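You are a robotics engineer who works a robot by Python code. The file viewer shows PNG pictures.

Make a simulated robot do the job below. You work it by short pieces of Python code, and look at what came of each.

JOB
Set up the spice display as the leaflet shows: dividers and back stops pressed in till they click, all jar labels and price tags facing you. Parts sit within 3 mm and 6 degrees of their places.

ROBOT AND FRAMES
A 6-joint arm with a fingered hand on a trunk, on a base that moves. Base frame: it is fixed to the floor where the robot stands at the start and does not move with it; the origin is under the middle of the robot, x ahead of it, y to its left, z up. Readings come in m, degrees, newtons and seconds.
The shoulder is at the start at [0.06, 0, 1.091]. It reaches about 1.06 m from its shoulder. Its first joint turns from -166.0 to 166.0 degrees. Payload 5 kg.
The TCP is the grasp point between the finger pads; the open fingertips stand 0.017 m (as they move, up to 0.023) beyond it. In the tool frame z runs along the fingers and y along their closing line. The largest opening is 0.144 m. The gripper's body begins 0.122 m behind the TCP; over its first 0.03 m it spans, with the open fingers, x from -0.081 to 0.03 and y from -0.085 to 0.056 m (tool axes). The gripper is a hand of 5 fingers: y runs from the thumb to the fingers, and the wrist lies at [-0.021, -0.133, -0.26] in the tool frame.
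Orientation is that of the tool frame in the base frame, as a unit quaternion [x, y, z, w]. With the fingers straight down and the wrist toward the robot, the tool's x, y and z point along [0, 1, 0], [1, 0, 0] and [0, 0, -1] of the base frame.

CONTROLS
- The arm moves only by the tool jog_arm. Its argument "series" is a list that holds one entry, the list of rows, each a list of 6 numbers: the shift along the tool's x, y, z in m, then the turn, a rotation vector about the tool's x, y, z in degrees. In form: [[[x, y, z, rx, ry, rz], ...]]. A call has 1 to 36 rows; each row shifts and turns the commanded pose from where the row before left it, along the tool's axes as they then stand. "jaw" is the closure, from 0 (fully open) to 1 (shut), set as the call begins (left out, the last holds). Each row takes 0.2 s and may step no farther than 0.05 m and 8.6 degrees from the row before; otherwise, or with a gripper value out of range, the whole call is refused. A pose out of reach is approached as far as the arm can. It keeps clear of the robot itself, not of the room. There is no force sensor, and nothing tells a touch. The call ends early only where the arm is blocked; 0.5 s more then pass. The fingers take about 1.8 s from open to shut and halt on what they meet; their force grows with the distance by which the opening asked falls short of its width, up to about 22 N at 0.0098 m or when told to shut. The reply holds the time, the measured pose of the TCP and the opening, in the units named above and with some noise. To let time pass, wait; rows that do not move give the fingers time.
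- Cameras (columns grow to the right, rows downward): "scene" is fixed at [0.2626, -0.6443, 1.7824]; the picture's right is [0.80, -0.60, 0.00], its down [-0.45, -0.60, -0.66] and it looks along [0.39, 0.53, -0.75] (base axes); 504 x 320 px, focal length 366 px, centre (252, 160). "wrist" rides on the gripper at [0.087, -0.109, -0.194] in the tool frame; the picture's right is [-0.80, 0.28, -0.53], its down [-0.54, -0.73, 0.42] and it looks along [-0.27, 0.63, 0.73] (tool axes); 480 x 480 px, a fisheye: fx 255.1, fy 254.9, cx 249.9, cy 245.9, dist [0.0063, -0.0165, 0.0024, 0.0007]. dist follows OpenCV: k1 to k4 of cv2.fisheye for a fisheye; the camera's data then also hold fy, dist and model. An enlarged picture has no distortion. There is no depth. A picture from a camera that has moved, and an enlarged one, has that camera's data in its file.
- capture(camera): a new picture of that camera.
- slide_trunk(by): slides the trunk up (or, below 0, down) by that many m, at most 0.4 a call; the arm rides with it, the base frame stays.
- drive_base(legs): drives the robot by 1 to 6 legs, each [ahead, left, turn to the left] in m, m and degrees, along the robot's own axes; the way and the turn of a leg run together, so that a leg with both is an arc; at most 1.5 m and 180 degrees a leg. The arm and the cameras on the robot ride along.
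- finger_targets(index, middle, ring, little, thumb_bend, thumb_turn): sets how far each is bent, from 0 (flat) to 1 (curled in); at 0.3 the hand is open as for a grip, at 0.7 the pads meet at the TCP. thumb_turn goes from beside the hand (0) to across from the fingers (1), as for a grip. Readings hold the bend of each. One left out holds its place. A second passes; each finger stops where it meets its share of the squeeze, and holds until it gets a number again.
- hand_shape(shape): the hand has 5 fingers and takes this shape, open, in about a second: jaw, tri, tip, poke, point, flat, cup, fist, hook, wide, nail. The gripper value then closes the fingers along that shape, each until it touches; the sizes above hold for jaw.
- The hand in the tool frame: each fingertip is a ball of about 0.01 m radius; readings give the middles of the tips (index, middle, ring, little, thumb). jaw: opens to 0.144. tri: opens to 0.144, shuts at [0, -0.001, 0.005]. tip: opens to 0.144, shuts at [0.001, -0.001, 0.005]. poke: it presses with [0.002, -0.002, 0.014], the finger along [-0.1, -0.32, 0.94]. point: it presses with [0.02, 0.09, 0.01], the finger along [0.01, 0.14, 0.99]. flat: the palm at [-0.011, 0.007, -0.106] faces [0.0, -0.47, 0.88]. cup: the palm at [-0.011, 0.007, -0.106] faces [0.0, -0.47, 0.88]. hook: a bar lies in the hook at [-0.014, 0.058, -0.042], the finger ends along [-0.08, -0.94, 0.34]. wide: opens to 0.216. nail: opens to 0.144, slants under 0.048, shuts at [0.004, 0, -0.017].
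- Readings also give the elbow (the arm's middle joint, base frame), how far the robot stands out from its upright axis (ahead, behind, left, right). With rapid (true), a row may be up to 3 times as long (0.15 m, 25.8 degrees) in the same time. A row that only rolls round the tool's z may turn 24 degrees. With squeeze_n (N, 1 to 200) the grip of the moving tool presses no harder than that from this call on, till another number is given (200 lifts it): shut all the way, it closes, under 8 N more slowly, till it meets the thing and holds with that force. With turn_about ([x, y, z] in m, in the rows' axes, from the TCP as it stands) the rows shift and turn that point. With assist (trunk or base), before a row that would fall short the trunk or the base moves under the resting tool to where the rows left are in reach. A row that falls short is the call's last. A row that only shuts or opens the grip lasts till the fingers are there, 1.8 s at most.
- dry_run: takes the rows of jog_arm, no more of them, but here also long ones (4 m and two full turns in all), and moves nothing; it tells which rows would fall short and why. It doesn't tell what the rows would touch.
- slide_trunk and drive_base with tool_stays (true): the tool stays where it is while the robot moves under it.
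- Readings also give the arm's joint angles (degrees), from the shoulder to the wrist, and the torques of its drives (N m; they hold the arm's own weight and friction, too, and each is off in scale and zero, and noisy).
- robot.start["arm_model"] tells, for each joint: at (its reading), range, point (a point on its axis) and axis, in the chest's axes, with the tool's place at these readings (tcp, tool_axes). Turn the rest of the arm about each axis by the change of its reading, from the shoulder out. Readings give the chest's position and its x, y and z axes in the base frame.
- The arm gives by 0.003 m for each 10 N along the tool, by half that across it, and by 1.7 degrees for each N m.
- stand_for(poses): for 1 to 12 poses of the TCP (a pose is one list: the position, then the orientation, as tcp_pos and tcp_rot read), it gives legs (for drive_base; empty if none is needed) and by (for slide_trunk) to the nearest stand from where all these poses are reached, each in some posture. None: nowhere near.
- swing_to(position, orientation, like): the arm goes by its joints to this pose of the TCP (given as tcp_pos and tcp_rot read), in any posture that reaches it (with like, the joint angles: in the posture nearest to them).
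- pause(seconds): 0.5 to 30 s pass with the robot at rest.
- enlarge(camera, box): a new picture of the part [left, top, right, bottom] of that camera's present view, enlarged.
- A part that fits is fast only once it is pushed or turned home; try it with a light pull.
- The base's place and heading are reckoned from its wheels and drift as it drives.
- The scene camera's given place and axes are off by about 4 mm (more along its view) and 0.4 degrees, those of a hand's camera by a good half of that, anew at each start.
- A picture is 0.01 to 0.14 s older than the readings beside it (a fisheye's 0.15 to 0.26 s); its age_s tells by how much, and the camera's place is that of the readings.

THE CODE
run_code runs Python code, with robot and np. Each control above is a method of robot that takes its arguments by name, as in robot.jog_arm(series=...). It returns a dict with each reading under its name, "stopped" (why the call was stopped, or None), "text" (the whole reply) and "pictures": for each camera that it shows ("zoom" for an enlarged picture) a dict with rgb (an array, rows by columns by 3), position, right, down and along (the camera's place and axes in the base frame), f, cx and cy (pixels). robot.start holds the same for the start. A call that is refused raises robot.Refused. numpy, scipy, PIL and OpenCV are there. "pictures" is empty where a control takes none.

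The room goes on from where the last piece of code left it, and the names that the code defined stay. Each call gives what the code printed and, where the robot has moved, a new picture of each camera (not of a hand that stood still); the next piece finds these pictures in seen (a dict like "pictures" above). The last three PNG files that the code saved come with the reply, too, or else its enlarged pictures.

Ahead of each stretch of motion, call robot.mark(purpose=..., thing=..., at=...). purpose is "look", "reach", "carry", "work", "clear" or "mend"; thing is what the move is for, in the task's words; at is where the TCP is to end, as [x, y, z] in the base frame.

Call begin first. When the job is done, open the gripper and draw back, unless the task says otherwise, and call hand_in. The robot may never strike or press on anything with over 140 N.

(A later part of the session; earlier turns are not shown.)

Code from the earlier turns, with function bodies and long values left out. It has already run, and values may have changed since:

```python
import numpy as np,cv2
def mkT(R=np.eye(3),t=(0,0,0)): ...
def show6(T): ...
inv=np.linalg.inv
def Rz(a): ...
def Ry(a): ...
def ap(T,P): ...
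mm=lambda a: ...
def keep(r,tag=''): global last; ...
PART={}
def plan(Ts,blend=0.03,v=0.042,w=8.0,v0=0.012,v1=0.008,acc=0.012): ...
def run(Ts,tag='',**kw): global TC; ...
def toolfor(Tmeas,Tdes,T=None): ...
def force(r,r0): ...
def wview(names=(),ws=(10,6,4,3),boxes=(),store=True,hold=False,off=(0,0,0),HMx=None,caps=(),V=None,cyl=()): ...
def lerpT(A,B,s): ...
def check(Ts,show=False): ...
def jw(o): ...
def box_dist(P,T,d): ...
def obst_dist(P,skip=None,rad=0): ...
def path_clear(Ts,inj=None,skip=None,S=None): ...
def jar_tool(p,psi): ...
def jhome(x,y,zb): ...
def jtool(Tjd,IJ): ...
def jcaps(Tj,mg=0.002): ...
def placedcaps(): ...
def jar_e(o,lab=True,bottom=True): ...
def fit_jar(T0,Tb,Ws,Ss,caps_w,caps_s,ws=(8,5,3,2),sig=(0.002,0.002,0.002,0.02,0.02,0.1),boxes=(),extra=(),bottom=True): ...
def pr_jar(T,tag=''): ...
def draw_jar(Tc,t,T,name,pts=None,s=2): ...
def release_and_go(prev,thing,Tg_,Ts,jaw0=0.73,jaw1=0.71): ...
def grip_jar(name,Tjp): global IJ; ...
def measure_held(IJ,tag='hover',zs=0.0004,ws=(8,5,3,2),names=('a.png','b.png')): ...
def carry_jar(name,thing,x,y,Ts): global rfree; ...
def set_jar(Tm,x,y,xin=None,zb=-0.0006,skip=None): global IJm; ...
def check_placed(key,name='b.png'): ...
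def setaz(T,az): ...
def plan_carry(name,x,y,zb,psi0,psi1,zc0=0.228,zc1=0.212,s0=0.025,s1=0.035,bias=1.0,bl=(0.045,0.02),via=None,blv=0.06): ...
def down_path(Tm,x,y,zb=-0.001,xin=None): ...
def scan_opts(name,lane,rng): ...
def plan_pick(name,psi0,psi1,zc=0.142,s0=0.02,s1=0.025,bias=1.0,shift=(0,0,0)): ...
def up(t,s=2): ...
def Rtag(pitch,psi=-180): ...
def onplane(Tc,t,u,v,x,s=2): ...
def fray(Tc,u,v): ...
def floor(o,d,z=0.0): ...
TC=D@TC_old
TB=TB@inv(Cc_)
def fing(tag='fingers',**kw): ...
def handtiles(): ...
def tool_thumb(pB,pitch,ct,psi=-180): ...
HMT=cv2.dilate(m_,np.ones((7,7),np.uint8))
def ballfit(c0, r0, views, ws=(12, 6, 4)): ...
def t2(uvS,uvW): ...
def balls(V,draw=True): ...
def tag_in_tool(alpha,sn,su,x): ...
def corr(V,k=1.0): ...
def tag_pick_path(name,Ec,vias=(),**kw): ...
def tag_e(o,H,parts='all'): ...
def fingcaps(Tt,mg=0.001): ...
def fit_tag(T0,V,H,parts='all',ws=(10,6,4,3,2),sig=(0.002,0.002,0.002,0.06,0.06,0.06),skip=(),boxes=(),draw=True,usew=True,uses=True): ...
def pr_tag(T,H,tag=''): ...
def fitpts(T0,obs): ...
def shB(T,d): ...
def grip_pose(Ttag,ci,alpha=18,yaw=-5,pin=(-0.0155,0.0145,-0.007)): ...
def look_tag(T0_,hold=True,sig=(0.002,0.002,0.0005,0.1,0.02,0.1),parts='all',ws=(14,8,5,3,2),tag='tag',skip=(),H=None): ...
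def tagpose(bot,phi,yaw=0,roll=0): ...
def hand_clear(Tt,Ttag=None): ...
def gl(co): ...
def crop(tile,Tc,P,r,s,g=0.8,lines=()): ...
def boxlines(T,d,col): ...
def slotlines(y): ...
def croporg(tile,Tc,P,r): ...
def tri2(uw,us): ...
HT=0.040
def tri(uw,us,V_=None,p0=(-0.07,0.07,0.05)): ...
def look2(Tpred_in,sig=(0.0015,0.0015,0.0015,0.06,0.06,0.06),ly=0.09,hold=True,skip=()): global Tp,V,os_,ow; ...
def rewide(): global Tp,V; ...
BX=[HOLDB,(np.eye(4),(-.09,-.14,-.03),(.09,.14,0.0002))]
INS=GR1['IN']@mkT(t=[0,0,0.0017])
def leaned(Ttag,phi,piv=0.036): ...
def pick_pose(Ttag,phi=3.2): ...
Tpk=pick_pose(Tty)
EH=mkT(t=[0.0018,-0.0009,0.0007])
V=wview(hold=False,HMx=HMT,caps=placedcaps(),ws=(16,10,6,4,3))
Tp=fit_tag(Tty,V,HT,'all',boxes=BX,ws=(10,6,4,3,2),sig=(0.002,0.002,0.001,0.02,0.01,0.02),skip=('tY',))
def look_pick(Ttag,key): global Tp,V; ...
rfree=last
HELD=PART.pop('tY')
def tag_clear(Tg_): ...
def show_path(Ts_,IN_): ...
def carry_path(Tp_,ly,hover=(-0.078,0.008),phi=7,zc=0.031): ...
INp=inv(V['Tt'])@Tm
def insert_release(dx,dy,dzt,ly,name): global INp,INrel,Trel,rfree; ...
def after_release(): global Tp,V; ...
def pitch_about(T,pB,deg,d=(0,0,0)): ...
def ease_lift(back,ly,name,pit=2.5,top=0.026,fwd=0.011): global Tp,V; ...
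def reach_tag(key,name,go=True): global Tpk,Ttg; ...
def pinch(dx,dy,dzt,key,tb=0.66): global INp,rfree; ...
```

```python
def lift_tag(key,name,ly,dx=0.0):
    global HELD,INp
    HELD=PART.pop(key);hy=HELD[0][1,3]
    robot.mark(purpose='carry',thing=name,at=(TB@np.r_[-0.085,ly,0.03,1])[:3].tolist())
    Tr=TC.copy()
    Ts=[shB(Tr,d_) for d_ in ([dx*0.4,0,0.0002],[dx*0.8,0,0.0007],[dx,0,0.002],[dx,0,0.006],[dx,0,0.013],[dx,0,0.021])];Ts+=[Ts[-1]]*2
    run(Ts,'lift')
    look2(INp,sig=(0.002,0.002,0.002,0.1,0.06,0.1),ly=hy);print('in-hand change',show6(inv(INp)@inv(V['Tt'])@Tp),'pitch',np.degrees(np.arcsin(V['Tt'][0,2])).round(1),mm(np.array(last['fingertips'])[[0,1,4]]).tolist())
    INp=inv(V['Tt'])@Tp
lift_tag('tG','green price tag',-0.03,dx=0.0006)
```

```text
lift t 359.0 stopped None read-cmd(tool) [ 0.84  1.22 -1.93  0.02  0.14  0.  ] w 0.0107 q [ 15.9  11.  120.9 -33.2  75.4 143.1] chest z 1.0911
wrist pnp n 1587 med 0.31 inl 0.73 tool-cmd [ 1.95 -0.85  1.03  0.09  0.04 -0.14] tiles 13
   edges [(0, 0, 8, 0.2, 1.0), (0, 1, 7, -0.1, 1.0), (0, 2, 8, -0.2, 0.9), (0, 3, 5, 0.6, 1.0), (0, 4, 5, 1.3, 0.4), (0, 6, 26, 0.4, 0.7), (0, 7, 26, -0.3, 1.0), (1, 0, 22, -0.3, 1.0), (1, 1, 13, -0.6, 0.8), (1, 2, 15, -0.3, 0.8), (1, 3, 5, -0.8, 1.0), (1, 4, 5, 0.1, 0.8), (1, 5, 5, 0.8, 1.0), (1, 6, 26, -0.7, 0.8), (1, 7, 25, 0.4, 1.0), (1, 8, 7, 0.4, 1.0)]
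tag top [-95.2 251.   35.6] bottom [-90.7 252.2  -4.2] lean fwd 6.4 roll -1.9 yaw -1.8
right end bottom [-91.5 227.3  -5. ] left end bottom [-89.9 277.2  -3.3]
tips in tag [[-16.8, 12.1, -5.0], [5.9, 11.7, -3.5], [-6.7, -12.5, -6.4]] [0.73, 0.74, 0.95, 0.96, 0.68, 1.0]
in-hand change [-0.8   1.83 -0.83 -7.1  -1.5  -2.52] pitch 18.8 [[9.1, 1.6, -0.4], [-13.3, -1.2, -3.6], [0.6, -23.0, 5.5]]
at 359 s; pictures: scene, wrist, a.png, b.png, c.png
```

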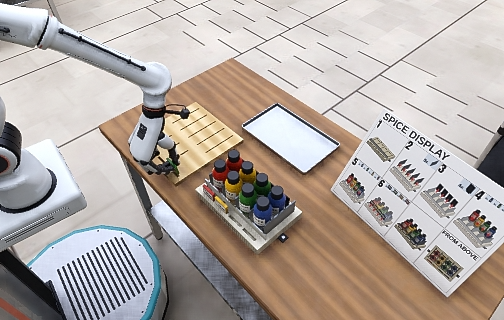

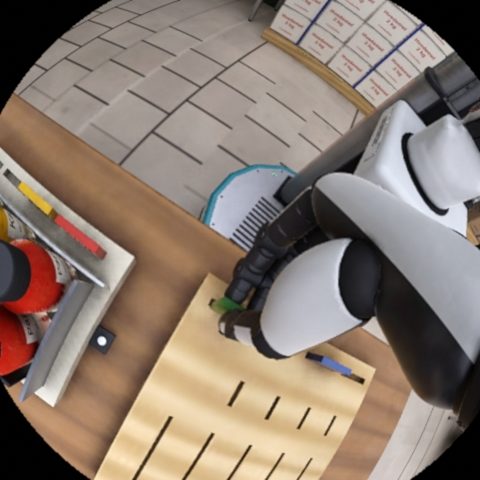

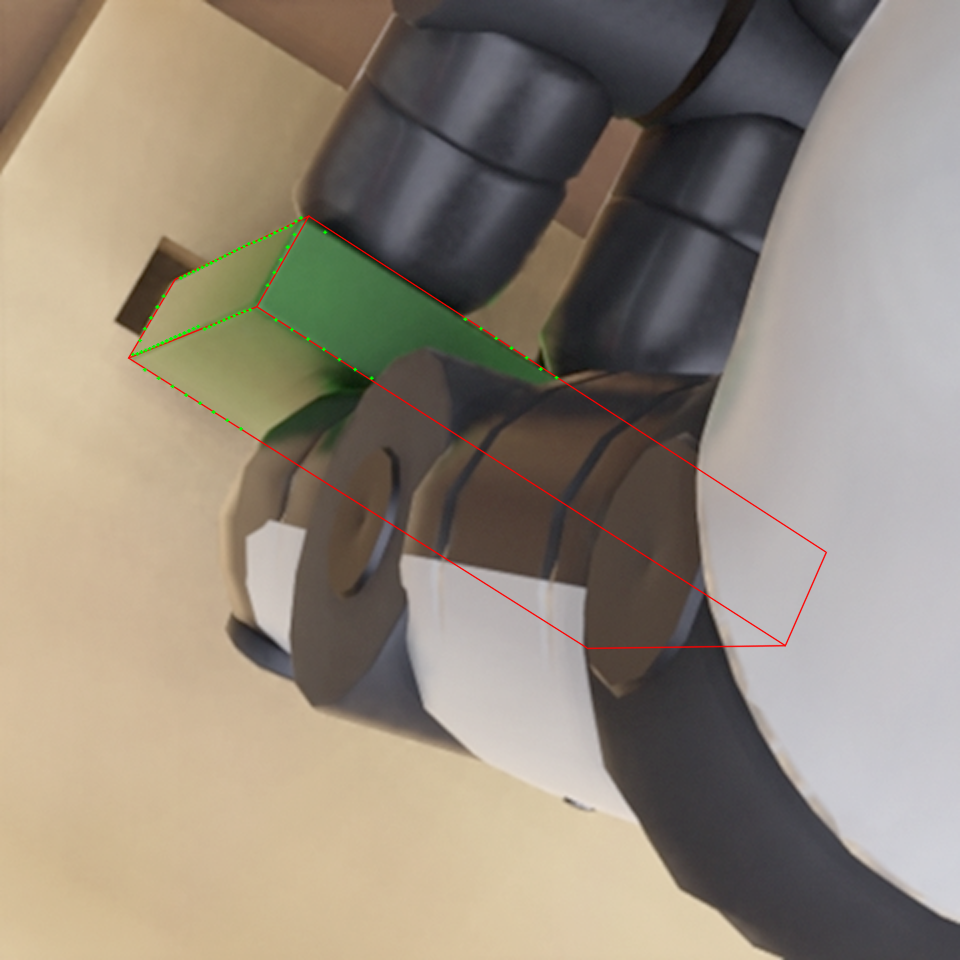

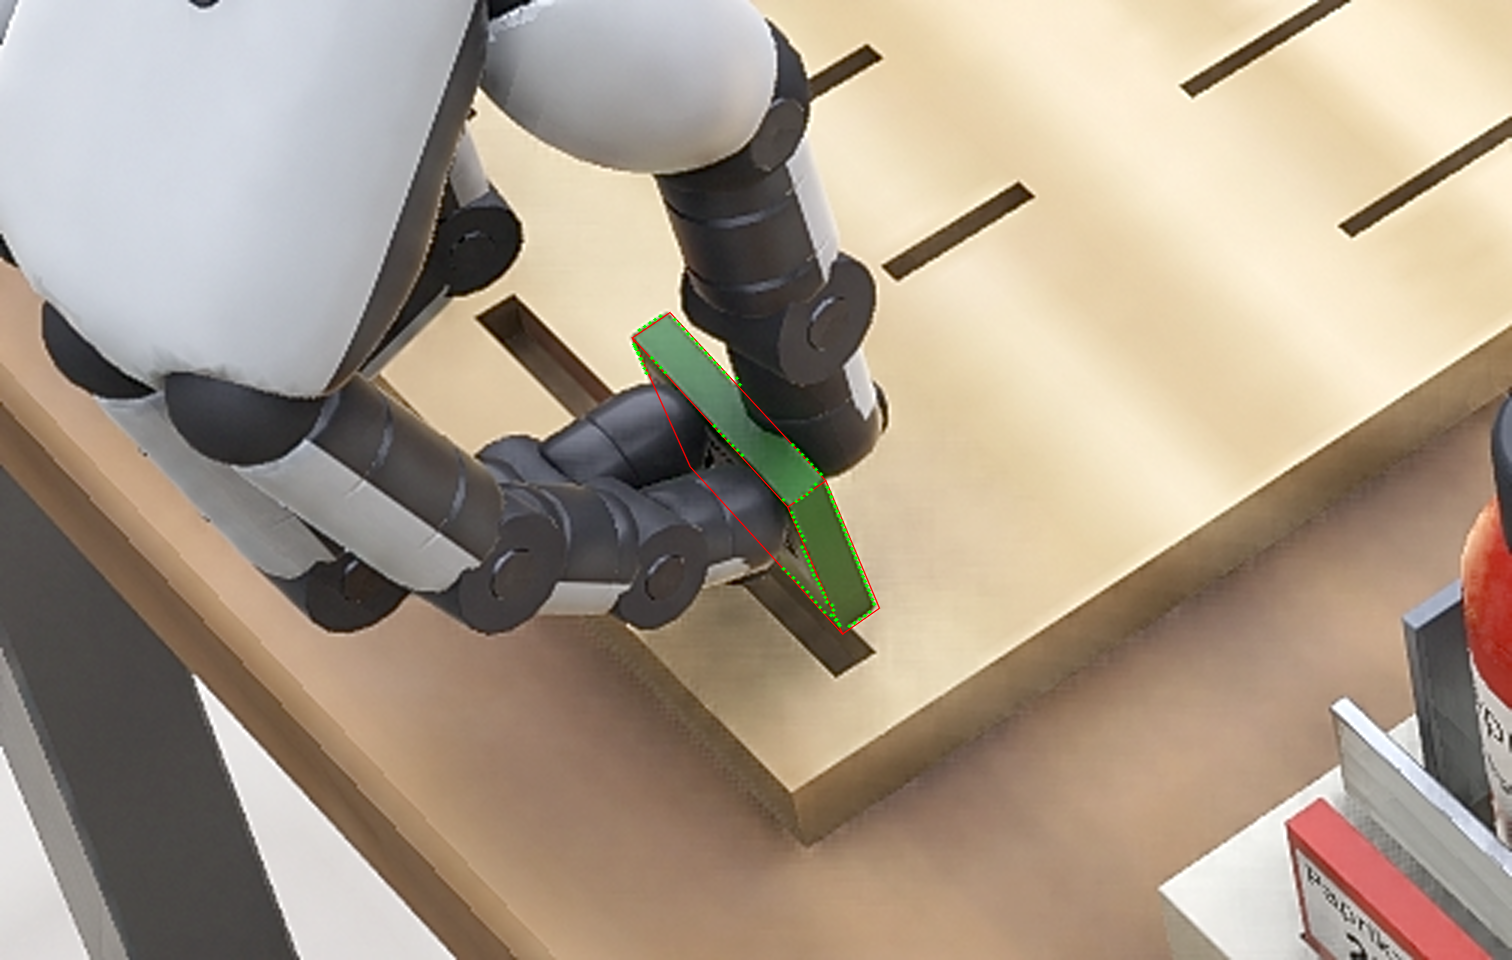

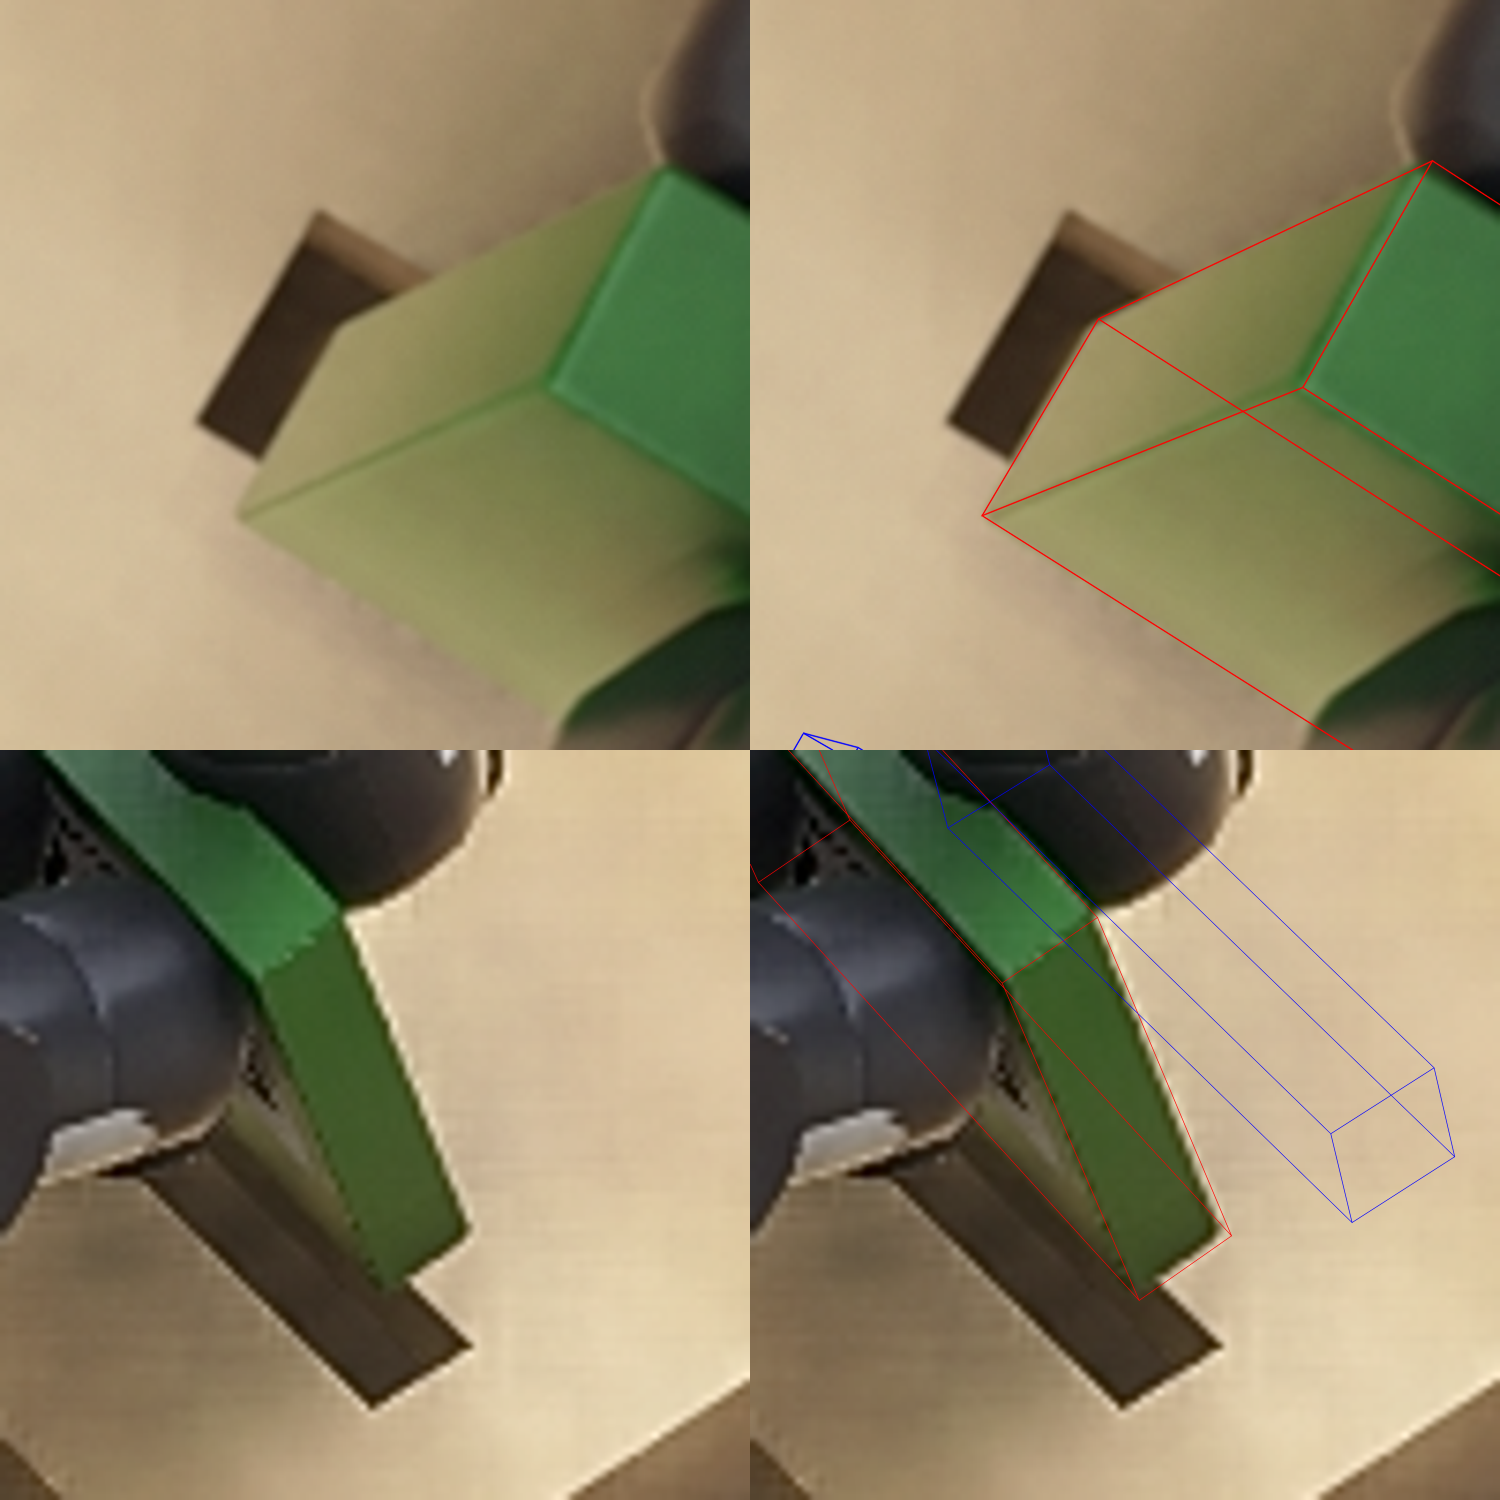

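```python
r=keep(robot.pause(seconds=1.2),'hold');r['TC']=TC.copy()
look2(INp,sig=(0.002,0.002,0.002,0.1,0.06,0.1),ly=0.252);print('in-hand change',show6(inv(INp)@inv(V['Tt'])@Tp),'pitch',np.degrees(np.arcsin(V['Tt'][0,2])).round(1),mm(np.array(last['fingertips'])[[0,1,4]]).tolist())
```

```text
wrist pnp n 1579 med 0.31 inl 0.72 tool-cmd [ 2.07 -0.33  0.26  0.08  0.05 -0.12] tiles 13
   edges [(0, 0, 8, 0.2, 1.0), (0, 1, 7, -0.2, 1.0), (0, 2, 8, -0.2, 0.9), (0, 3, 5, 0.4, 1.0), (0, 4, 5, 1.1, 0.4), (0, 6, 26, 0.7, 0.7), (0, 7, 26, -0.5, 1.0), (1, 0, 22, -0.3, 1.0), (1, 1, 13, -0.3, 0.8), (1, 2, 15, -0.4, 0.8), (1, 3, 5, -0.4, 1.0), (1, 4, 5, 0.5, 1.0), (1, 5, 5, 0.3, 1.0), (1, 6, 26, -0.4, 1.0), (1, 7, 26, 0.1, 0.8), (1, 8, 7, 0.2, 1.0)]
tag top [-95.8 250.9  36.4] bottom [-91.5 252.1  -3.4] lean fwd 6.2 roll -2.0 yaw -1.9
right end bottom [-92.3 227.2  -4.3] left end bottom [-90.6 277.1  -2.5]
tips in tag [[-16.8, 12.2, -5.2], [6.0, 11.8, -3.8], [-6.6, -12.4, -6.6]] [0.73, 0.74, 0.95, 0.96, 0.68, 1.0]
in-hand change [-0.08 -0.14  0.25  0.21 -0.11 -0.07] pitch 18.8 [[9.1, 1.6, -0.4], [-13.3, -1.2, -3.6], [0.6, -23.0, 5.5]]
at 360 s; pictures: scene, wrist, a.png, b.png, c.png
```

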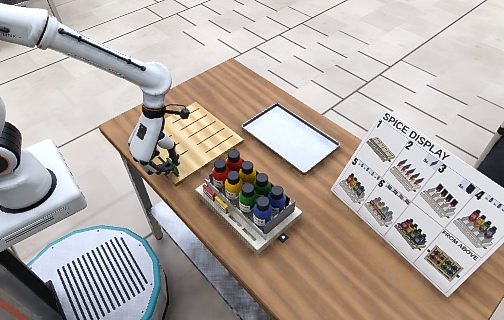

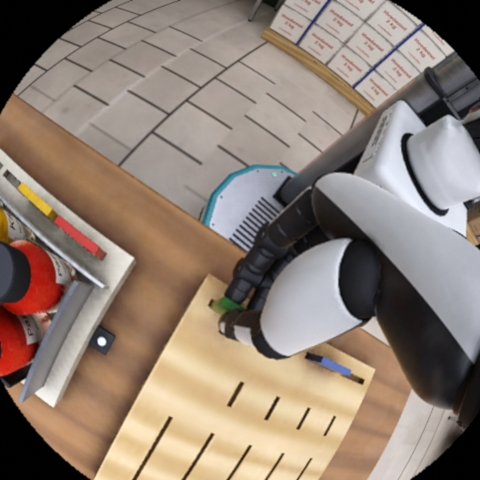

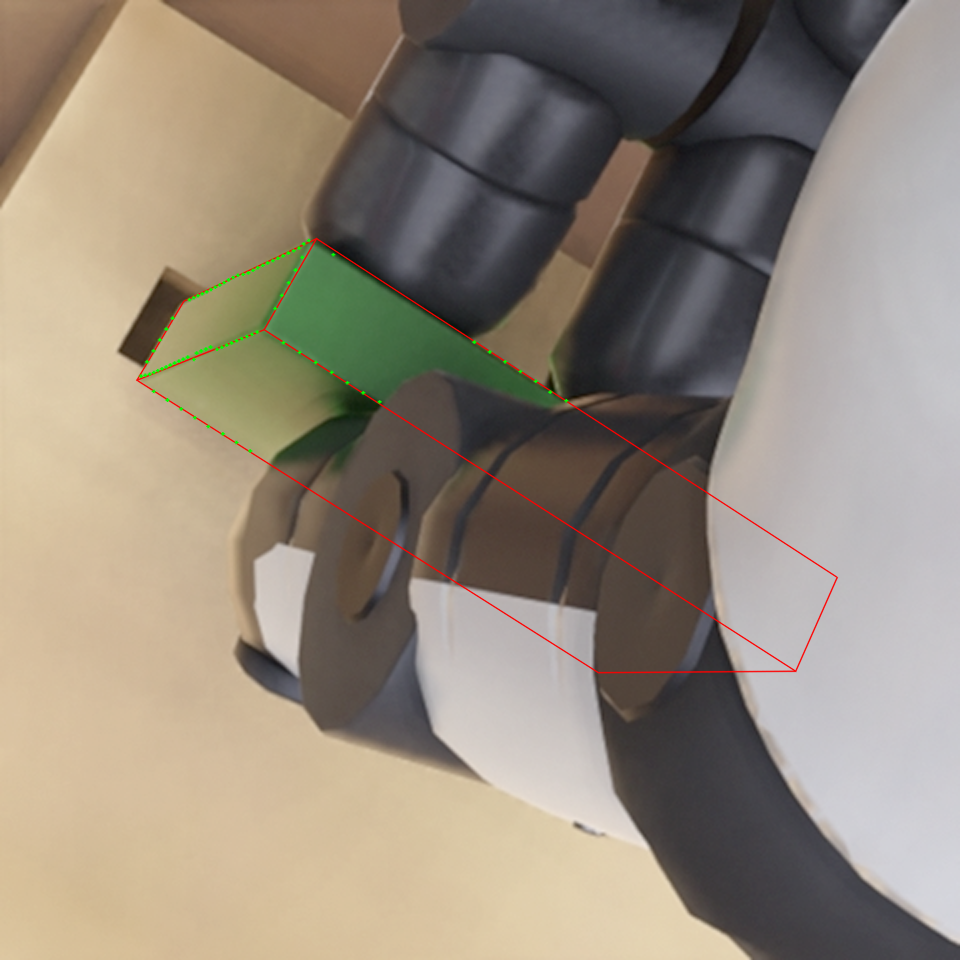

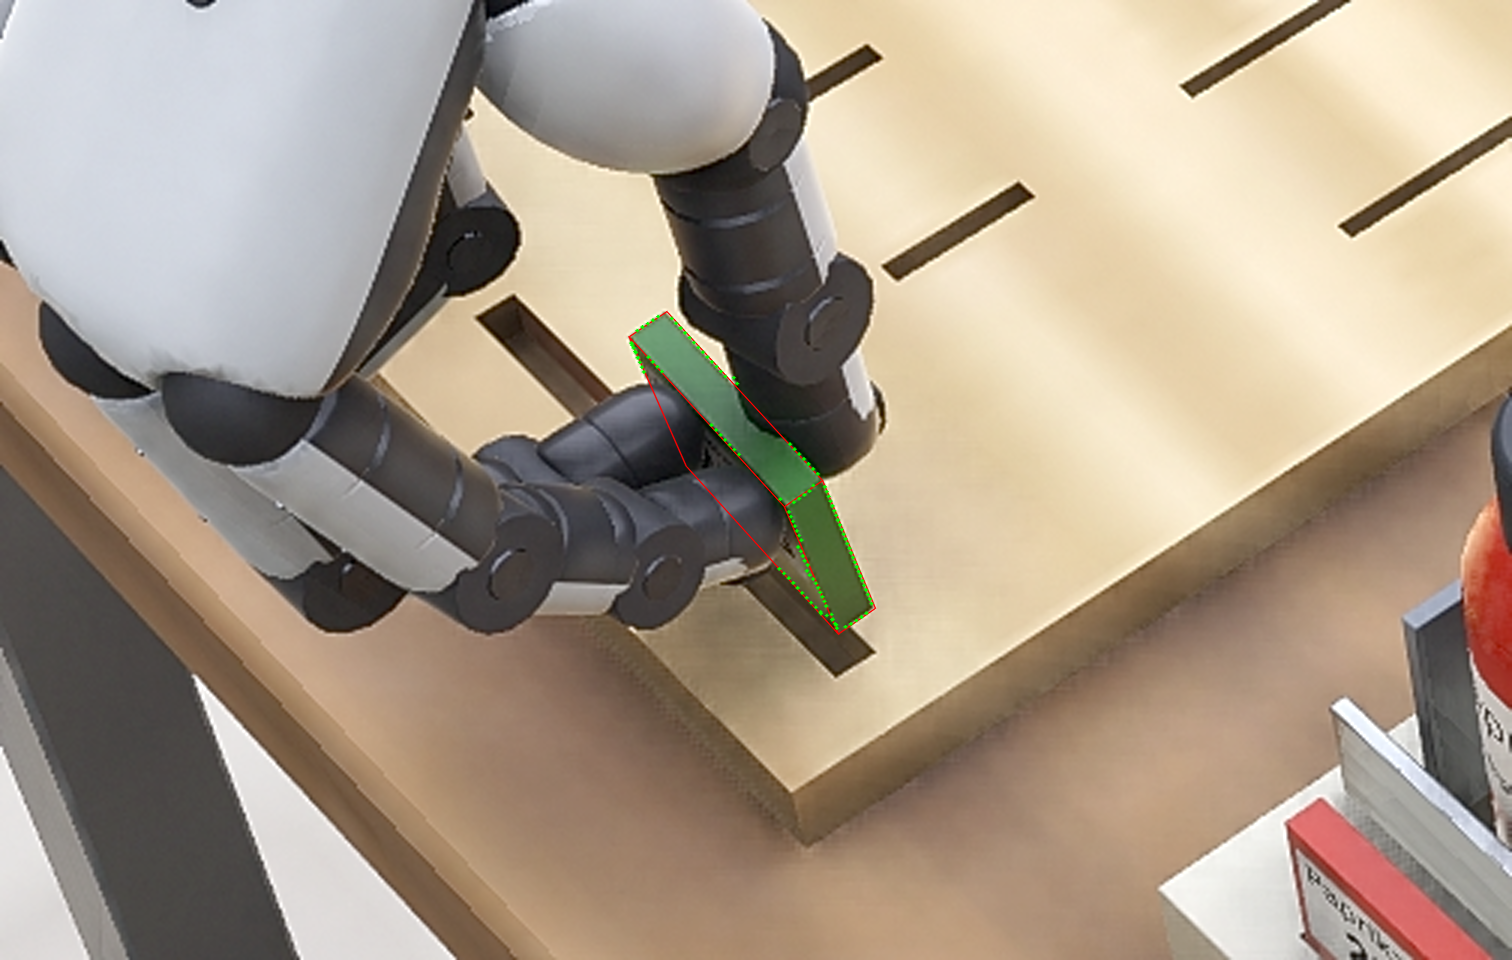

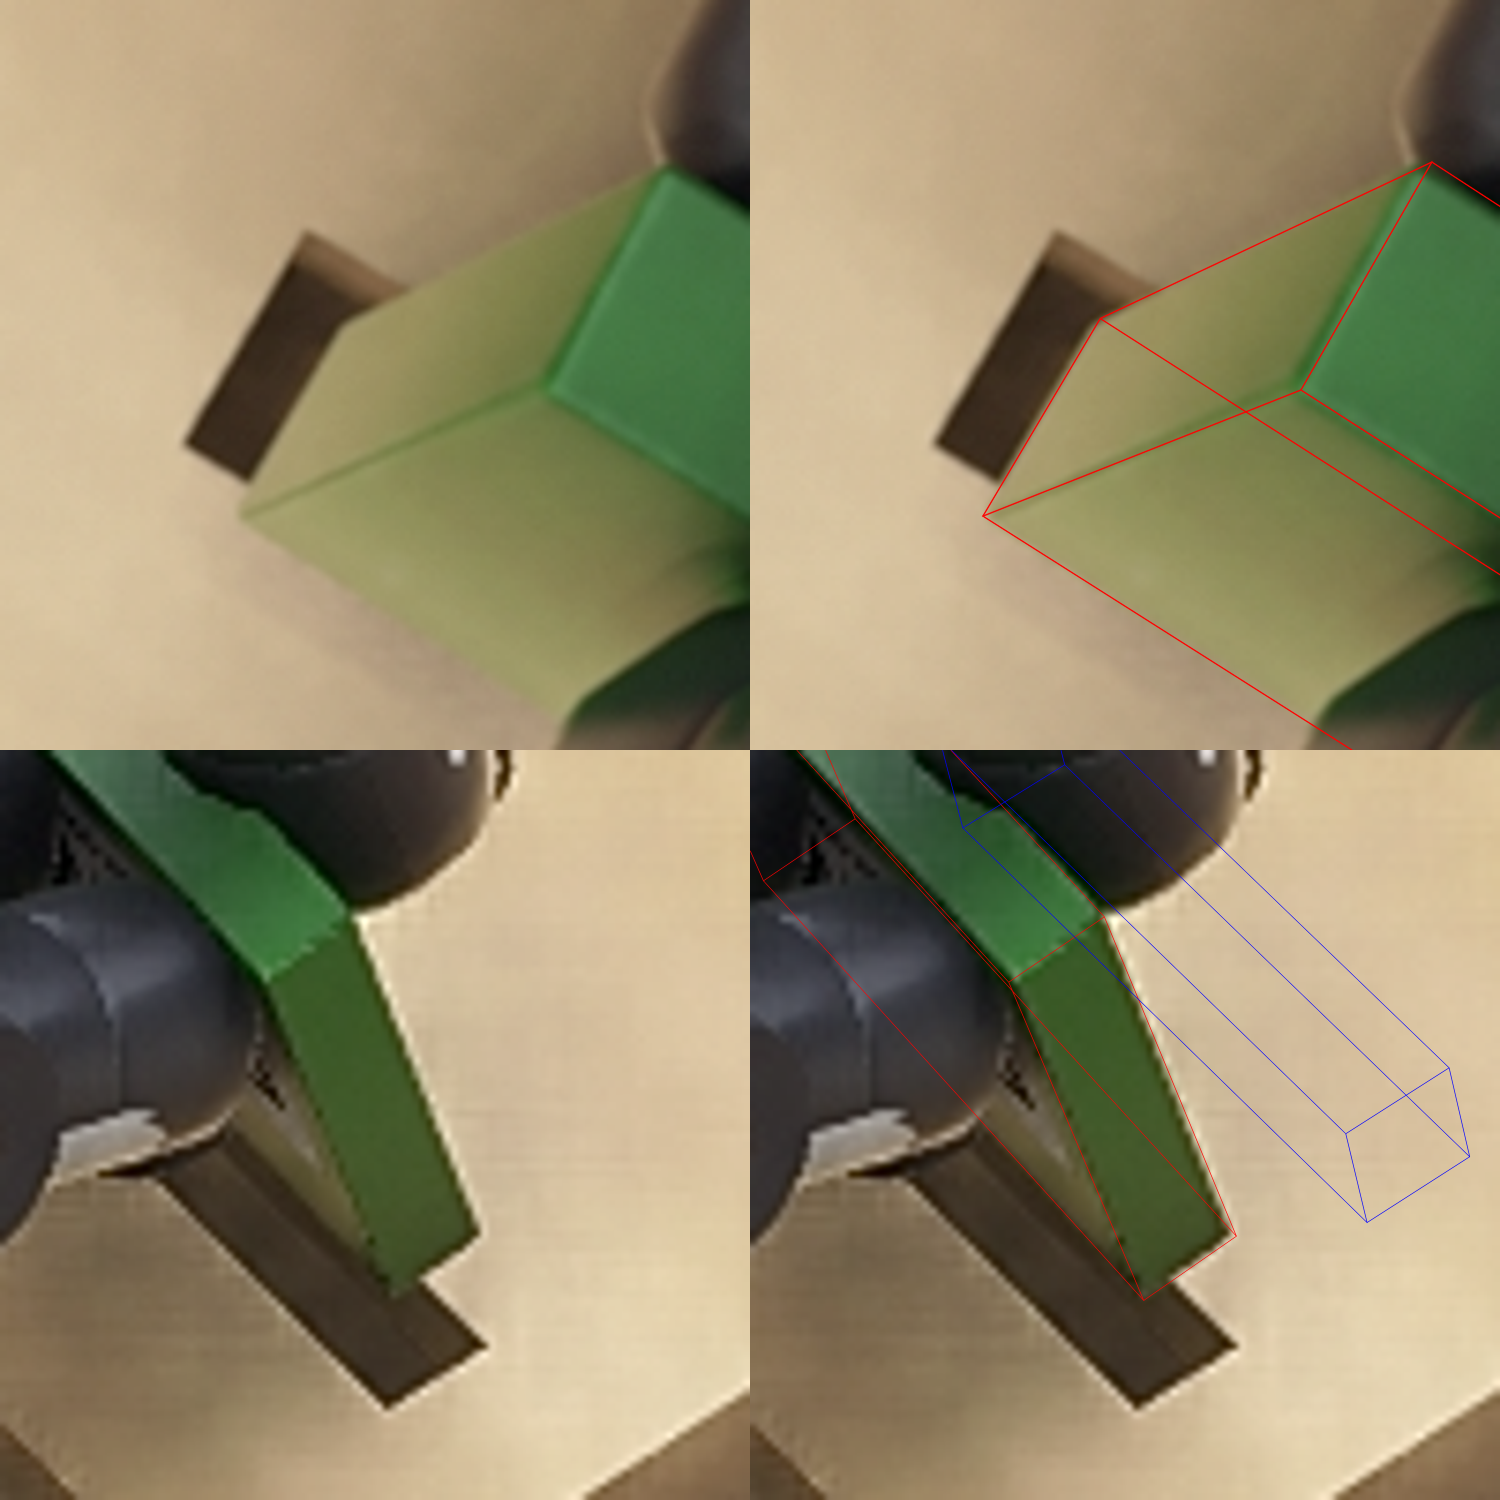

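```python
def carry_to(ly,zc,phi=7):
    global INp
    INp=inv(V['Tt'])@Tp
    Ts=carry_path(Tp,ly,zc=zc,phi=phi,hover=(-0.0785,0.008));Ec=inv(TC)@TB@V['Tt']
    S=[inv(TB)@lerpT(a_,b_,s_)@Ec for a_,b_ in zip([TC]+Ts[:-1],Ts) for s_ in (0.5,1)]
    cl=[tag_clear(T@INp) for T in S];hc=[hand_clear(T)[0] for T in S];print(min(cl),[h for h in hc if h[0]<10])
    if min(cl)[0]>=6 and check(Ts):
        run(Ts,'carry')
        look2(INp,sig=(0.002,0.002,0.002,0.1,0.06,0.1),ly=ly);print('in-hand change',show6(inv(INp)@inv(V['Tt'])@Tp),'pitch',np.degrees(np.arcsin(V['Tt'][0,2])).round(1),mm(np.array(last['fingertips'])[[0,1,4]]).tolist(),hand_clear(V['Tt']))
carry_to(-0.03,0.024)
```

```text
(7, 'T2') [(9, 'pGf'), (7, 'pGf'), (4, 'pGf'), (4, 'pGf'), (4, 'pGf'), (4, 'pGf'), (4, 'pGf')]
rows 15 end [ 40.  33.  87. -42.  81. 117.] max step [4. 3. 4. 1. 2. 3.] min|j5| 75.0 elbow 87.0 121.0 err 0.0
every row is in reach
carry t 363.7 stopped None read-cmd(tool) [ 0.75  2.07 -1.37  0.07  0.01  0.09] w 0.0106 q [ 40.3  32.6  87.4 -41.7  80.6 116.5] chest z 1.0898
wrist pnp n 1065 med 0.31 inl 0.83 tool-cmd [ 2.32 -0.36  0.45  0.17 -0.12 -0.2 ] tiles 12
   edges [(0, 0, 8, -0.1, 1.0), (0, 1, 7, -0.3, 1.0), (0, 2, 10, -0.4, 0.6), (0, 3, 5, 0.4, 0.8), (0, 4, 5, 0.4, 0.8), (0, 6, 25, 0.2, 1.0), (0, 7, 24, -0.9, 0.7), (1, 0, 22, 0.1, 0.6), (1, 1, 7, -0.2, 1.0), (1, 2, 19, -0.4, 0.9), (1, 3, 5, 0.0, 1.0), (1, 4, 5, -0.7, 0.8), (1, 5, 5, -0.2, 1.0), (1, 6, 26, -0.4, 0.9), (1, 7, 26, -0.9, 0.8), (1, 8, 12, 0.3, 0.5)]
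tag top [-83.1 -30.8  48.7] bottom [-78.2 -30.2   9. ] lean fwd 7.1 roll -1.0 yaw -0.2
right end bottom [-78.3 -55.2   8.5] left end bottom [-78.1  -5.2   9.4]
tips in tag [[-16.4, 12.4, -6.0], [6.4, 12.2, -4.9], [-6.0, -12.1, -7.6]] [0.73, 0.74, 0.95, 0.96, 0.68, 1.0]
in-hand change [-0.56 -0.33  1.03  0.01 -0.78 -0.45] pitch 19.7 [[9.1, 1.6, -0.4], [-13.3, -1.2, -3.6], [0.6, -23.0, 5.5]] ((4, 'pGf'), np.float64(13.7))
at 364 s; pictures: scene, wrist, a.png, b.png, c.png
```

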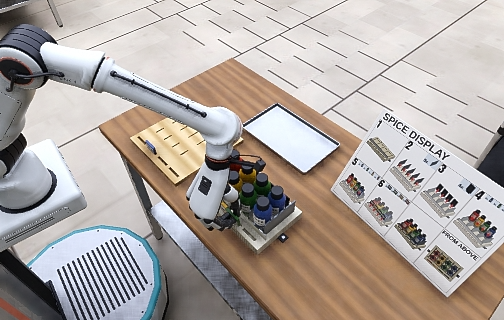

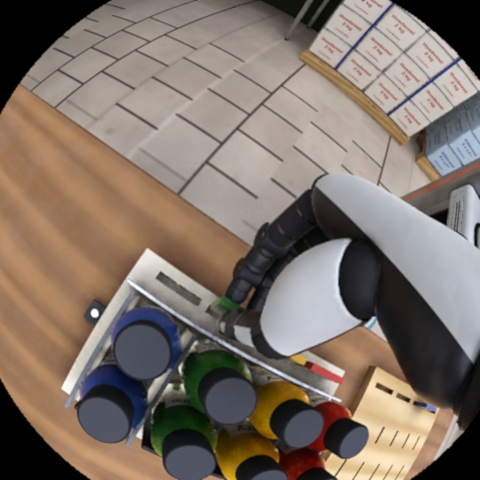

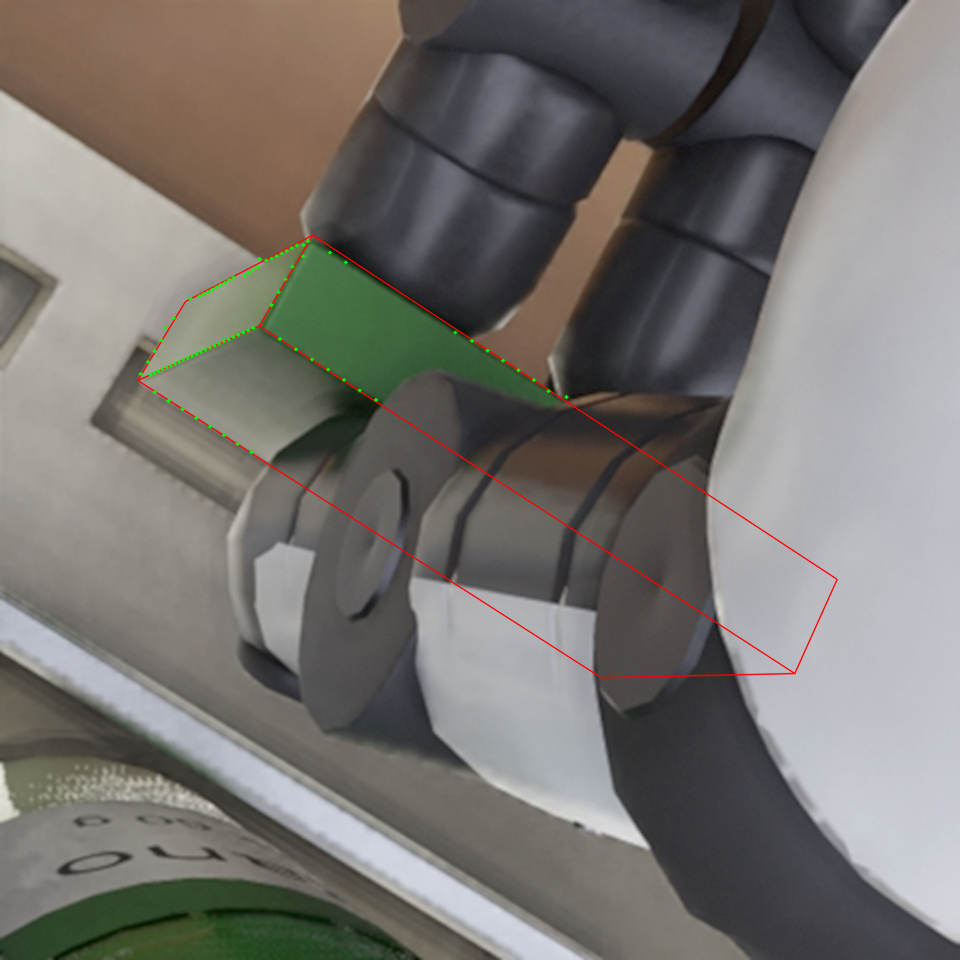

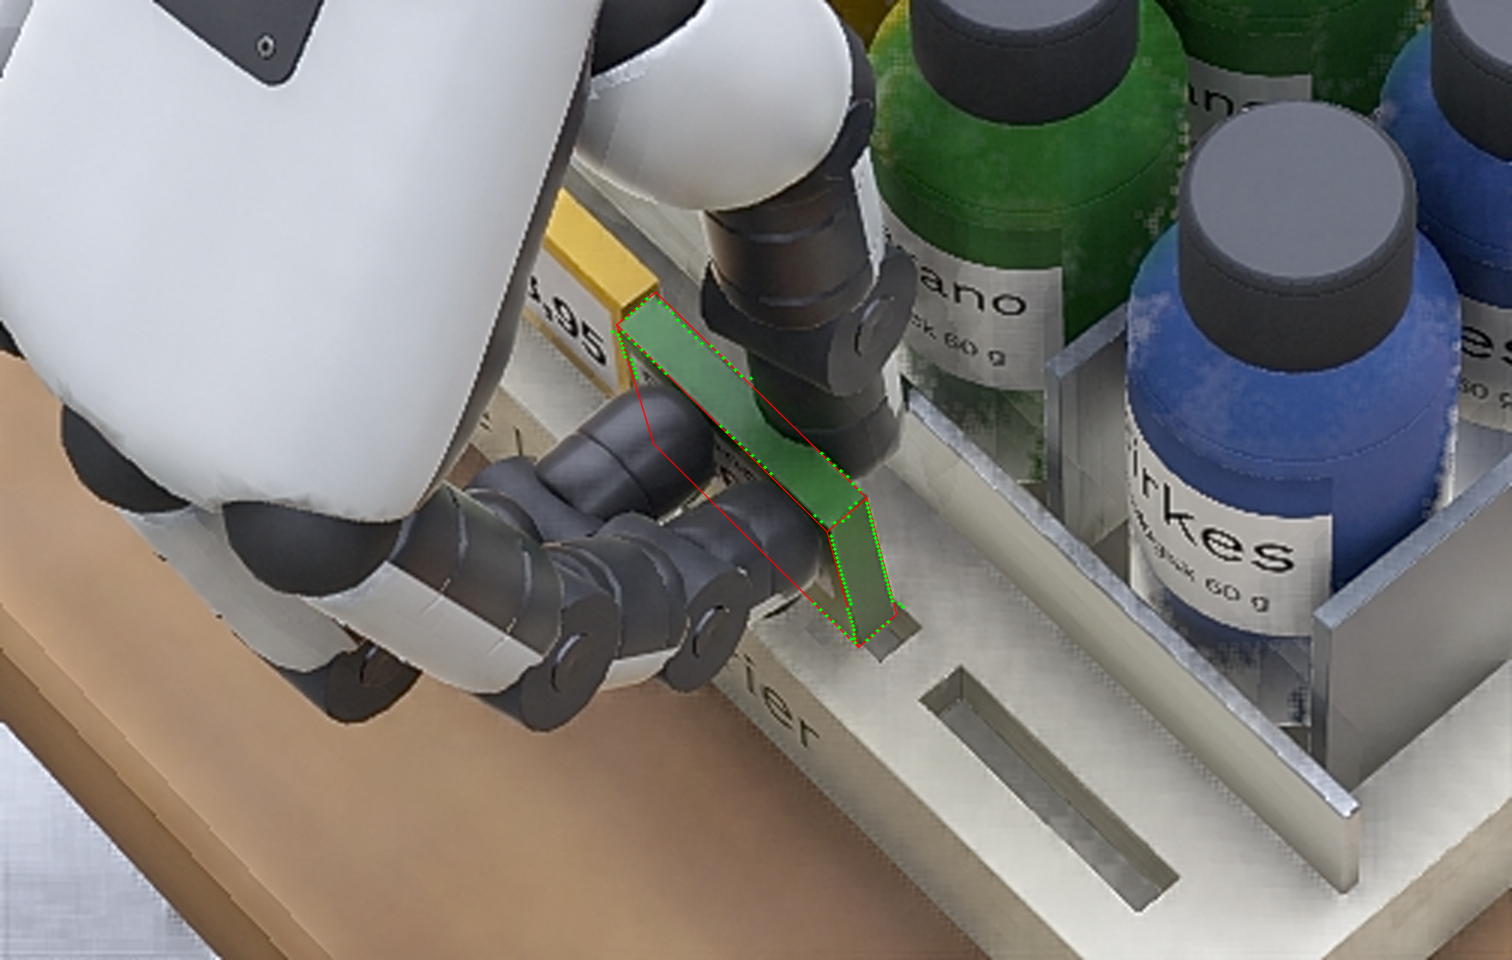

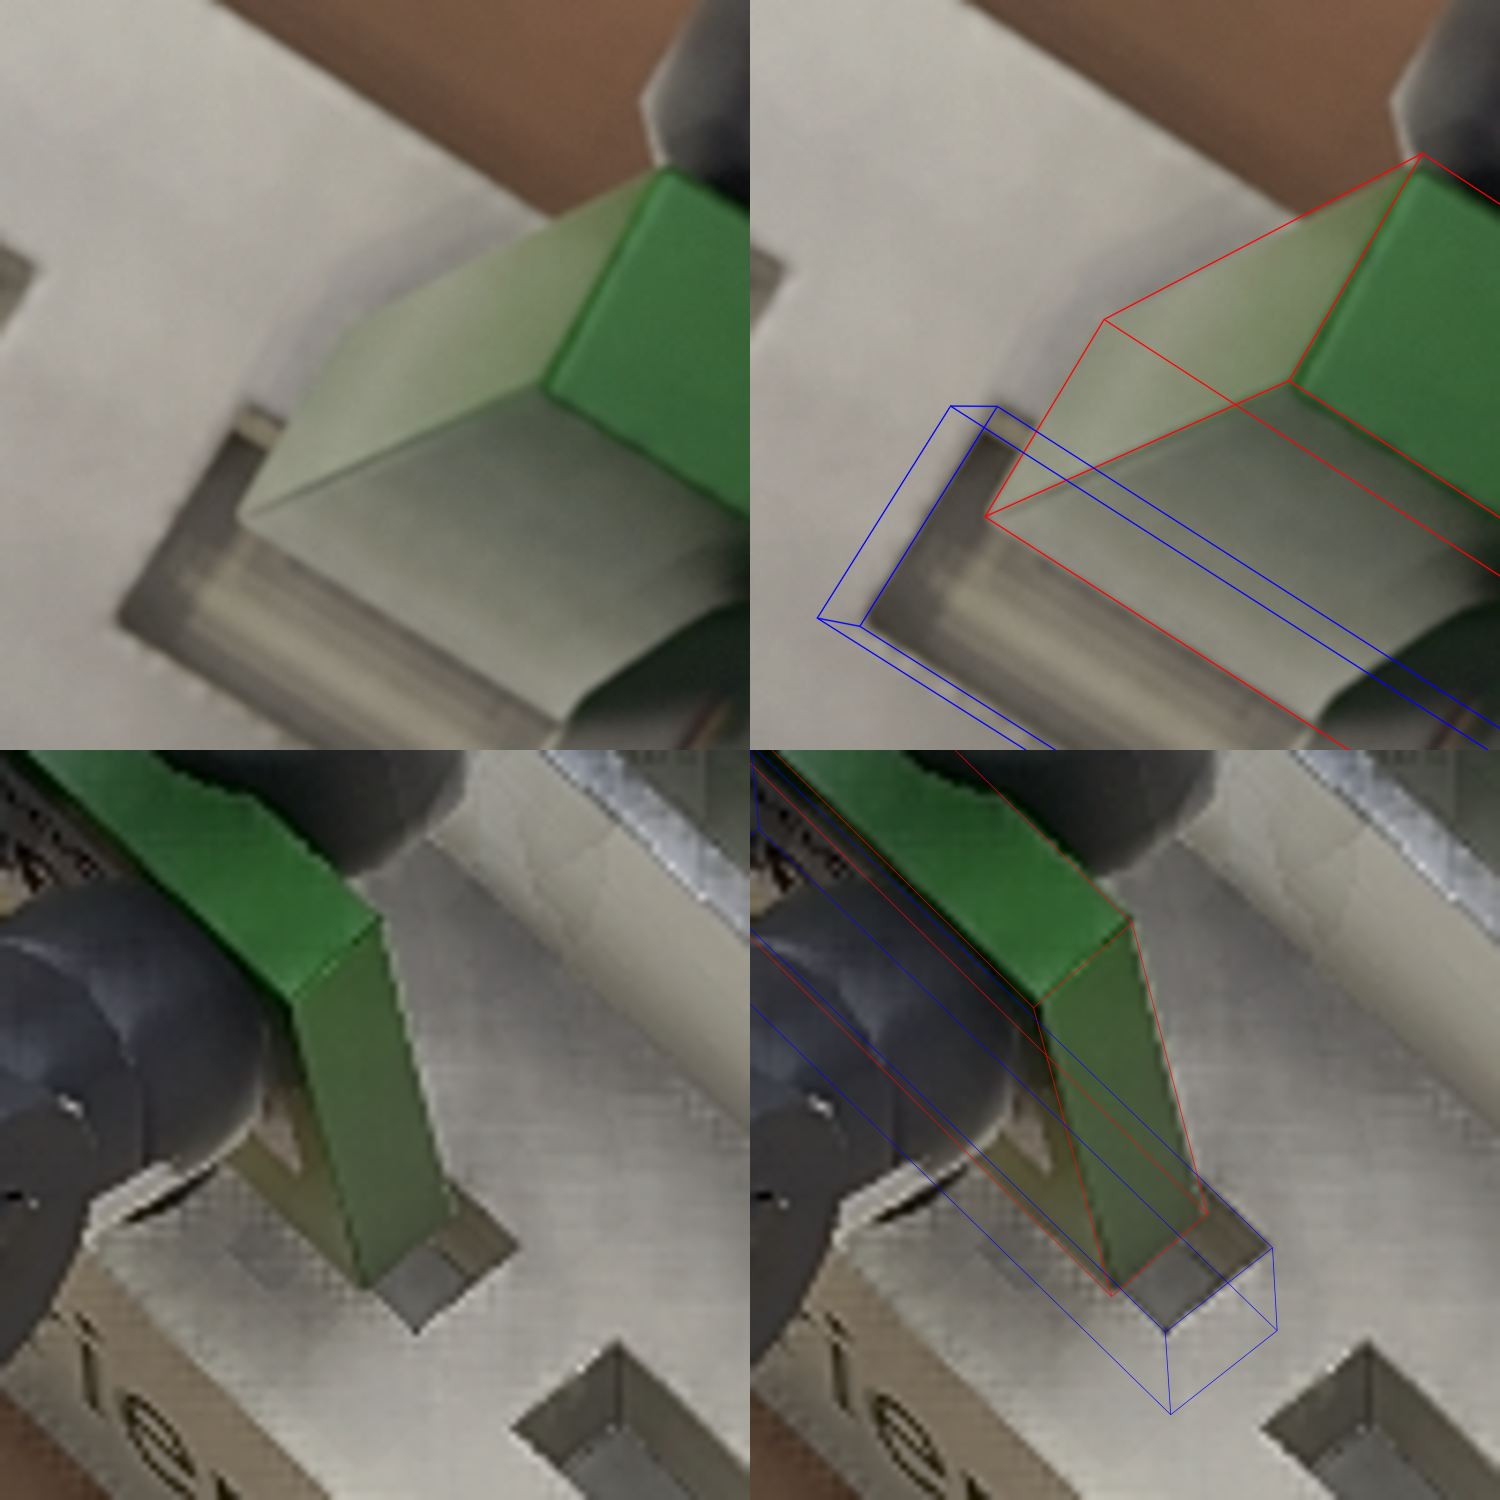

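```python
Td=tagpose([-0.0741,-0.0307,0.0033],7.0,roll=-0.4)
Tg=toolfor(Tp,Td);INp=inv(V['Tt'])@Tp
Ts=[shB(lerpT(TC,Tg,0.6),[0,0,0.001]),Tg,Tg,Tg]
run(Ts,'align')
look2(INp,ly=-0.03);print('in-hand change',show6(inv(INp)@inv(V['Tt'])@Tp),hand_clear(V['Tt']))
```

```text
align t 364.6 stopped None read-cmd(tool) [ 1.08  1.81 -2.08  0.18  0.07  0.15] w 0.0106 q [ 39.8  33.1  87.6 -41.9  79.7 118. ] chest z 1.0898
wrist pnp n 942 med 0.35 inl 0.84 tool-cmd [ 1.68 -0.95  0.15  0.16  0.03 -0.01] tiles 10
   edges [(0, 0, 8, -0.2, 1.0), (0, 1, 7, -0.3, 1.0), (0, 2, 9, -0.1, 0.7), (0, 3, 5, 1.0, 0.4), (0, 4, 5, 0.4, 1.0), (0, 6, 26, 0.2, 1.0), (0, 7, 26, -0.5, 0.6), (1, 0, 22, -1.2, 0.4), (1, 1, 6, -0.3, 0.8), (1, 2, 19, -0.2, 0.9), (1, 3, 4, -0.2, 1.0), (1, 4, 5, -0.7, 0.6), (1, 5, 5, -0.2, 1.0), (1, 6, 26, -0.4, 1.0), (1, 7, 25, -0.4, 0.8), (1, 8, 12, -0.9, 0.8)]
tag top [-78.5 -30.3  43.3] bottom [-73.6 -30.    3.6] lean fwd 7.0 roll -0.5 yaw -0.5
right end bottom [-73.8 -55.    3.4] left end bottom [-73.4  -5.    3.8]
tips in tag [[-16.5, 12.4, -5.9], [6.3, 12.3, -4.9], [-6.0, -12.1, -7.4]] [0.73, 0.74, 0.95, 0.96, 0.68, 1.0]
in-hand change [ 0.01 -0.04 -0.11  0.01 -0.17 -0.29] ((0, 'pGf'), np.float64(6.7))
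at 365 s; pictures: scene, wrist, a.png, b.png, c.png
```

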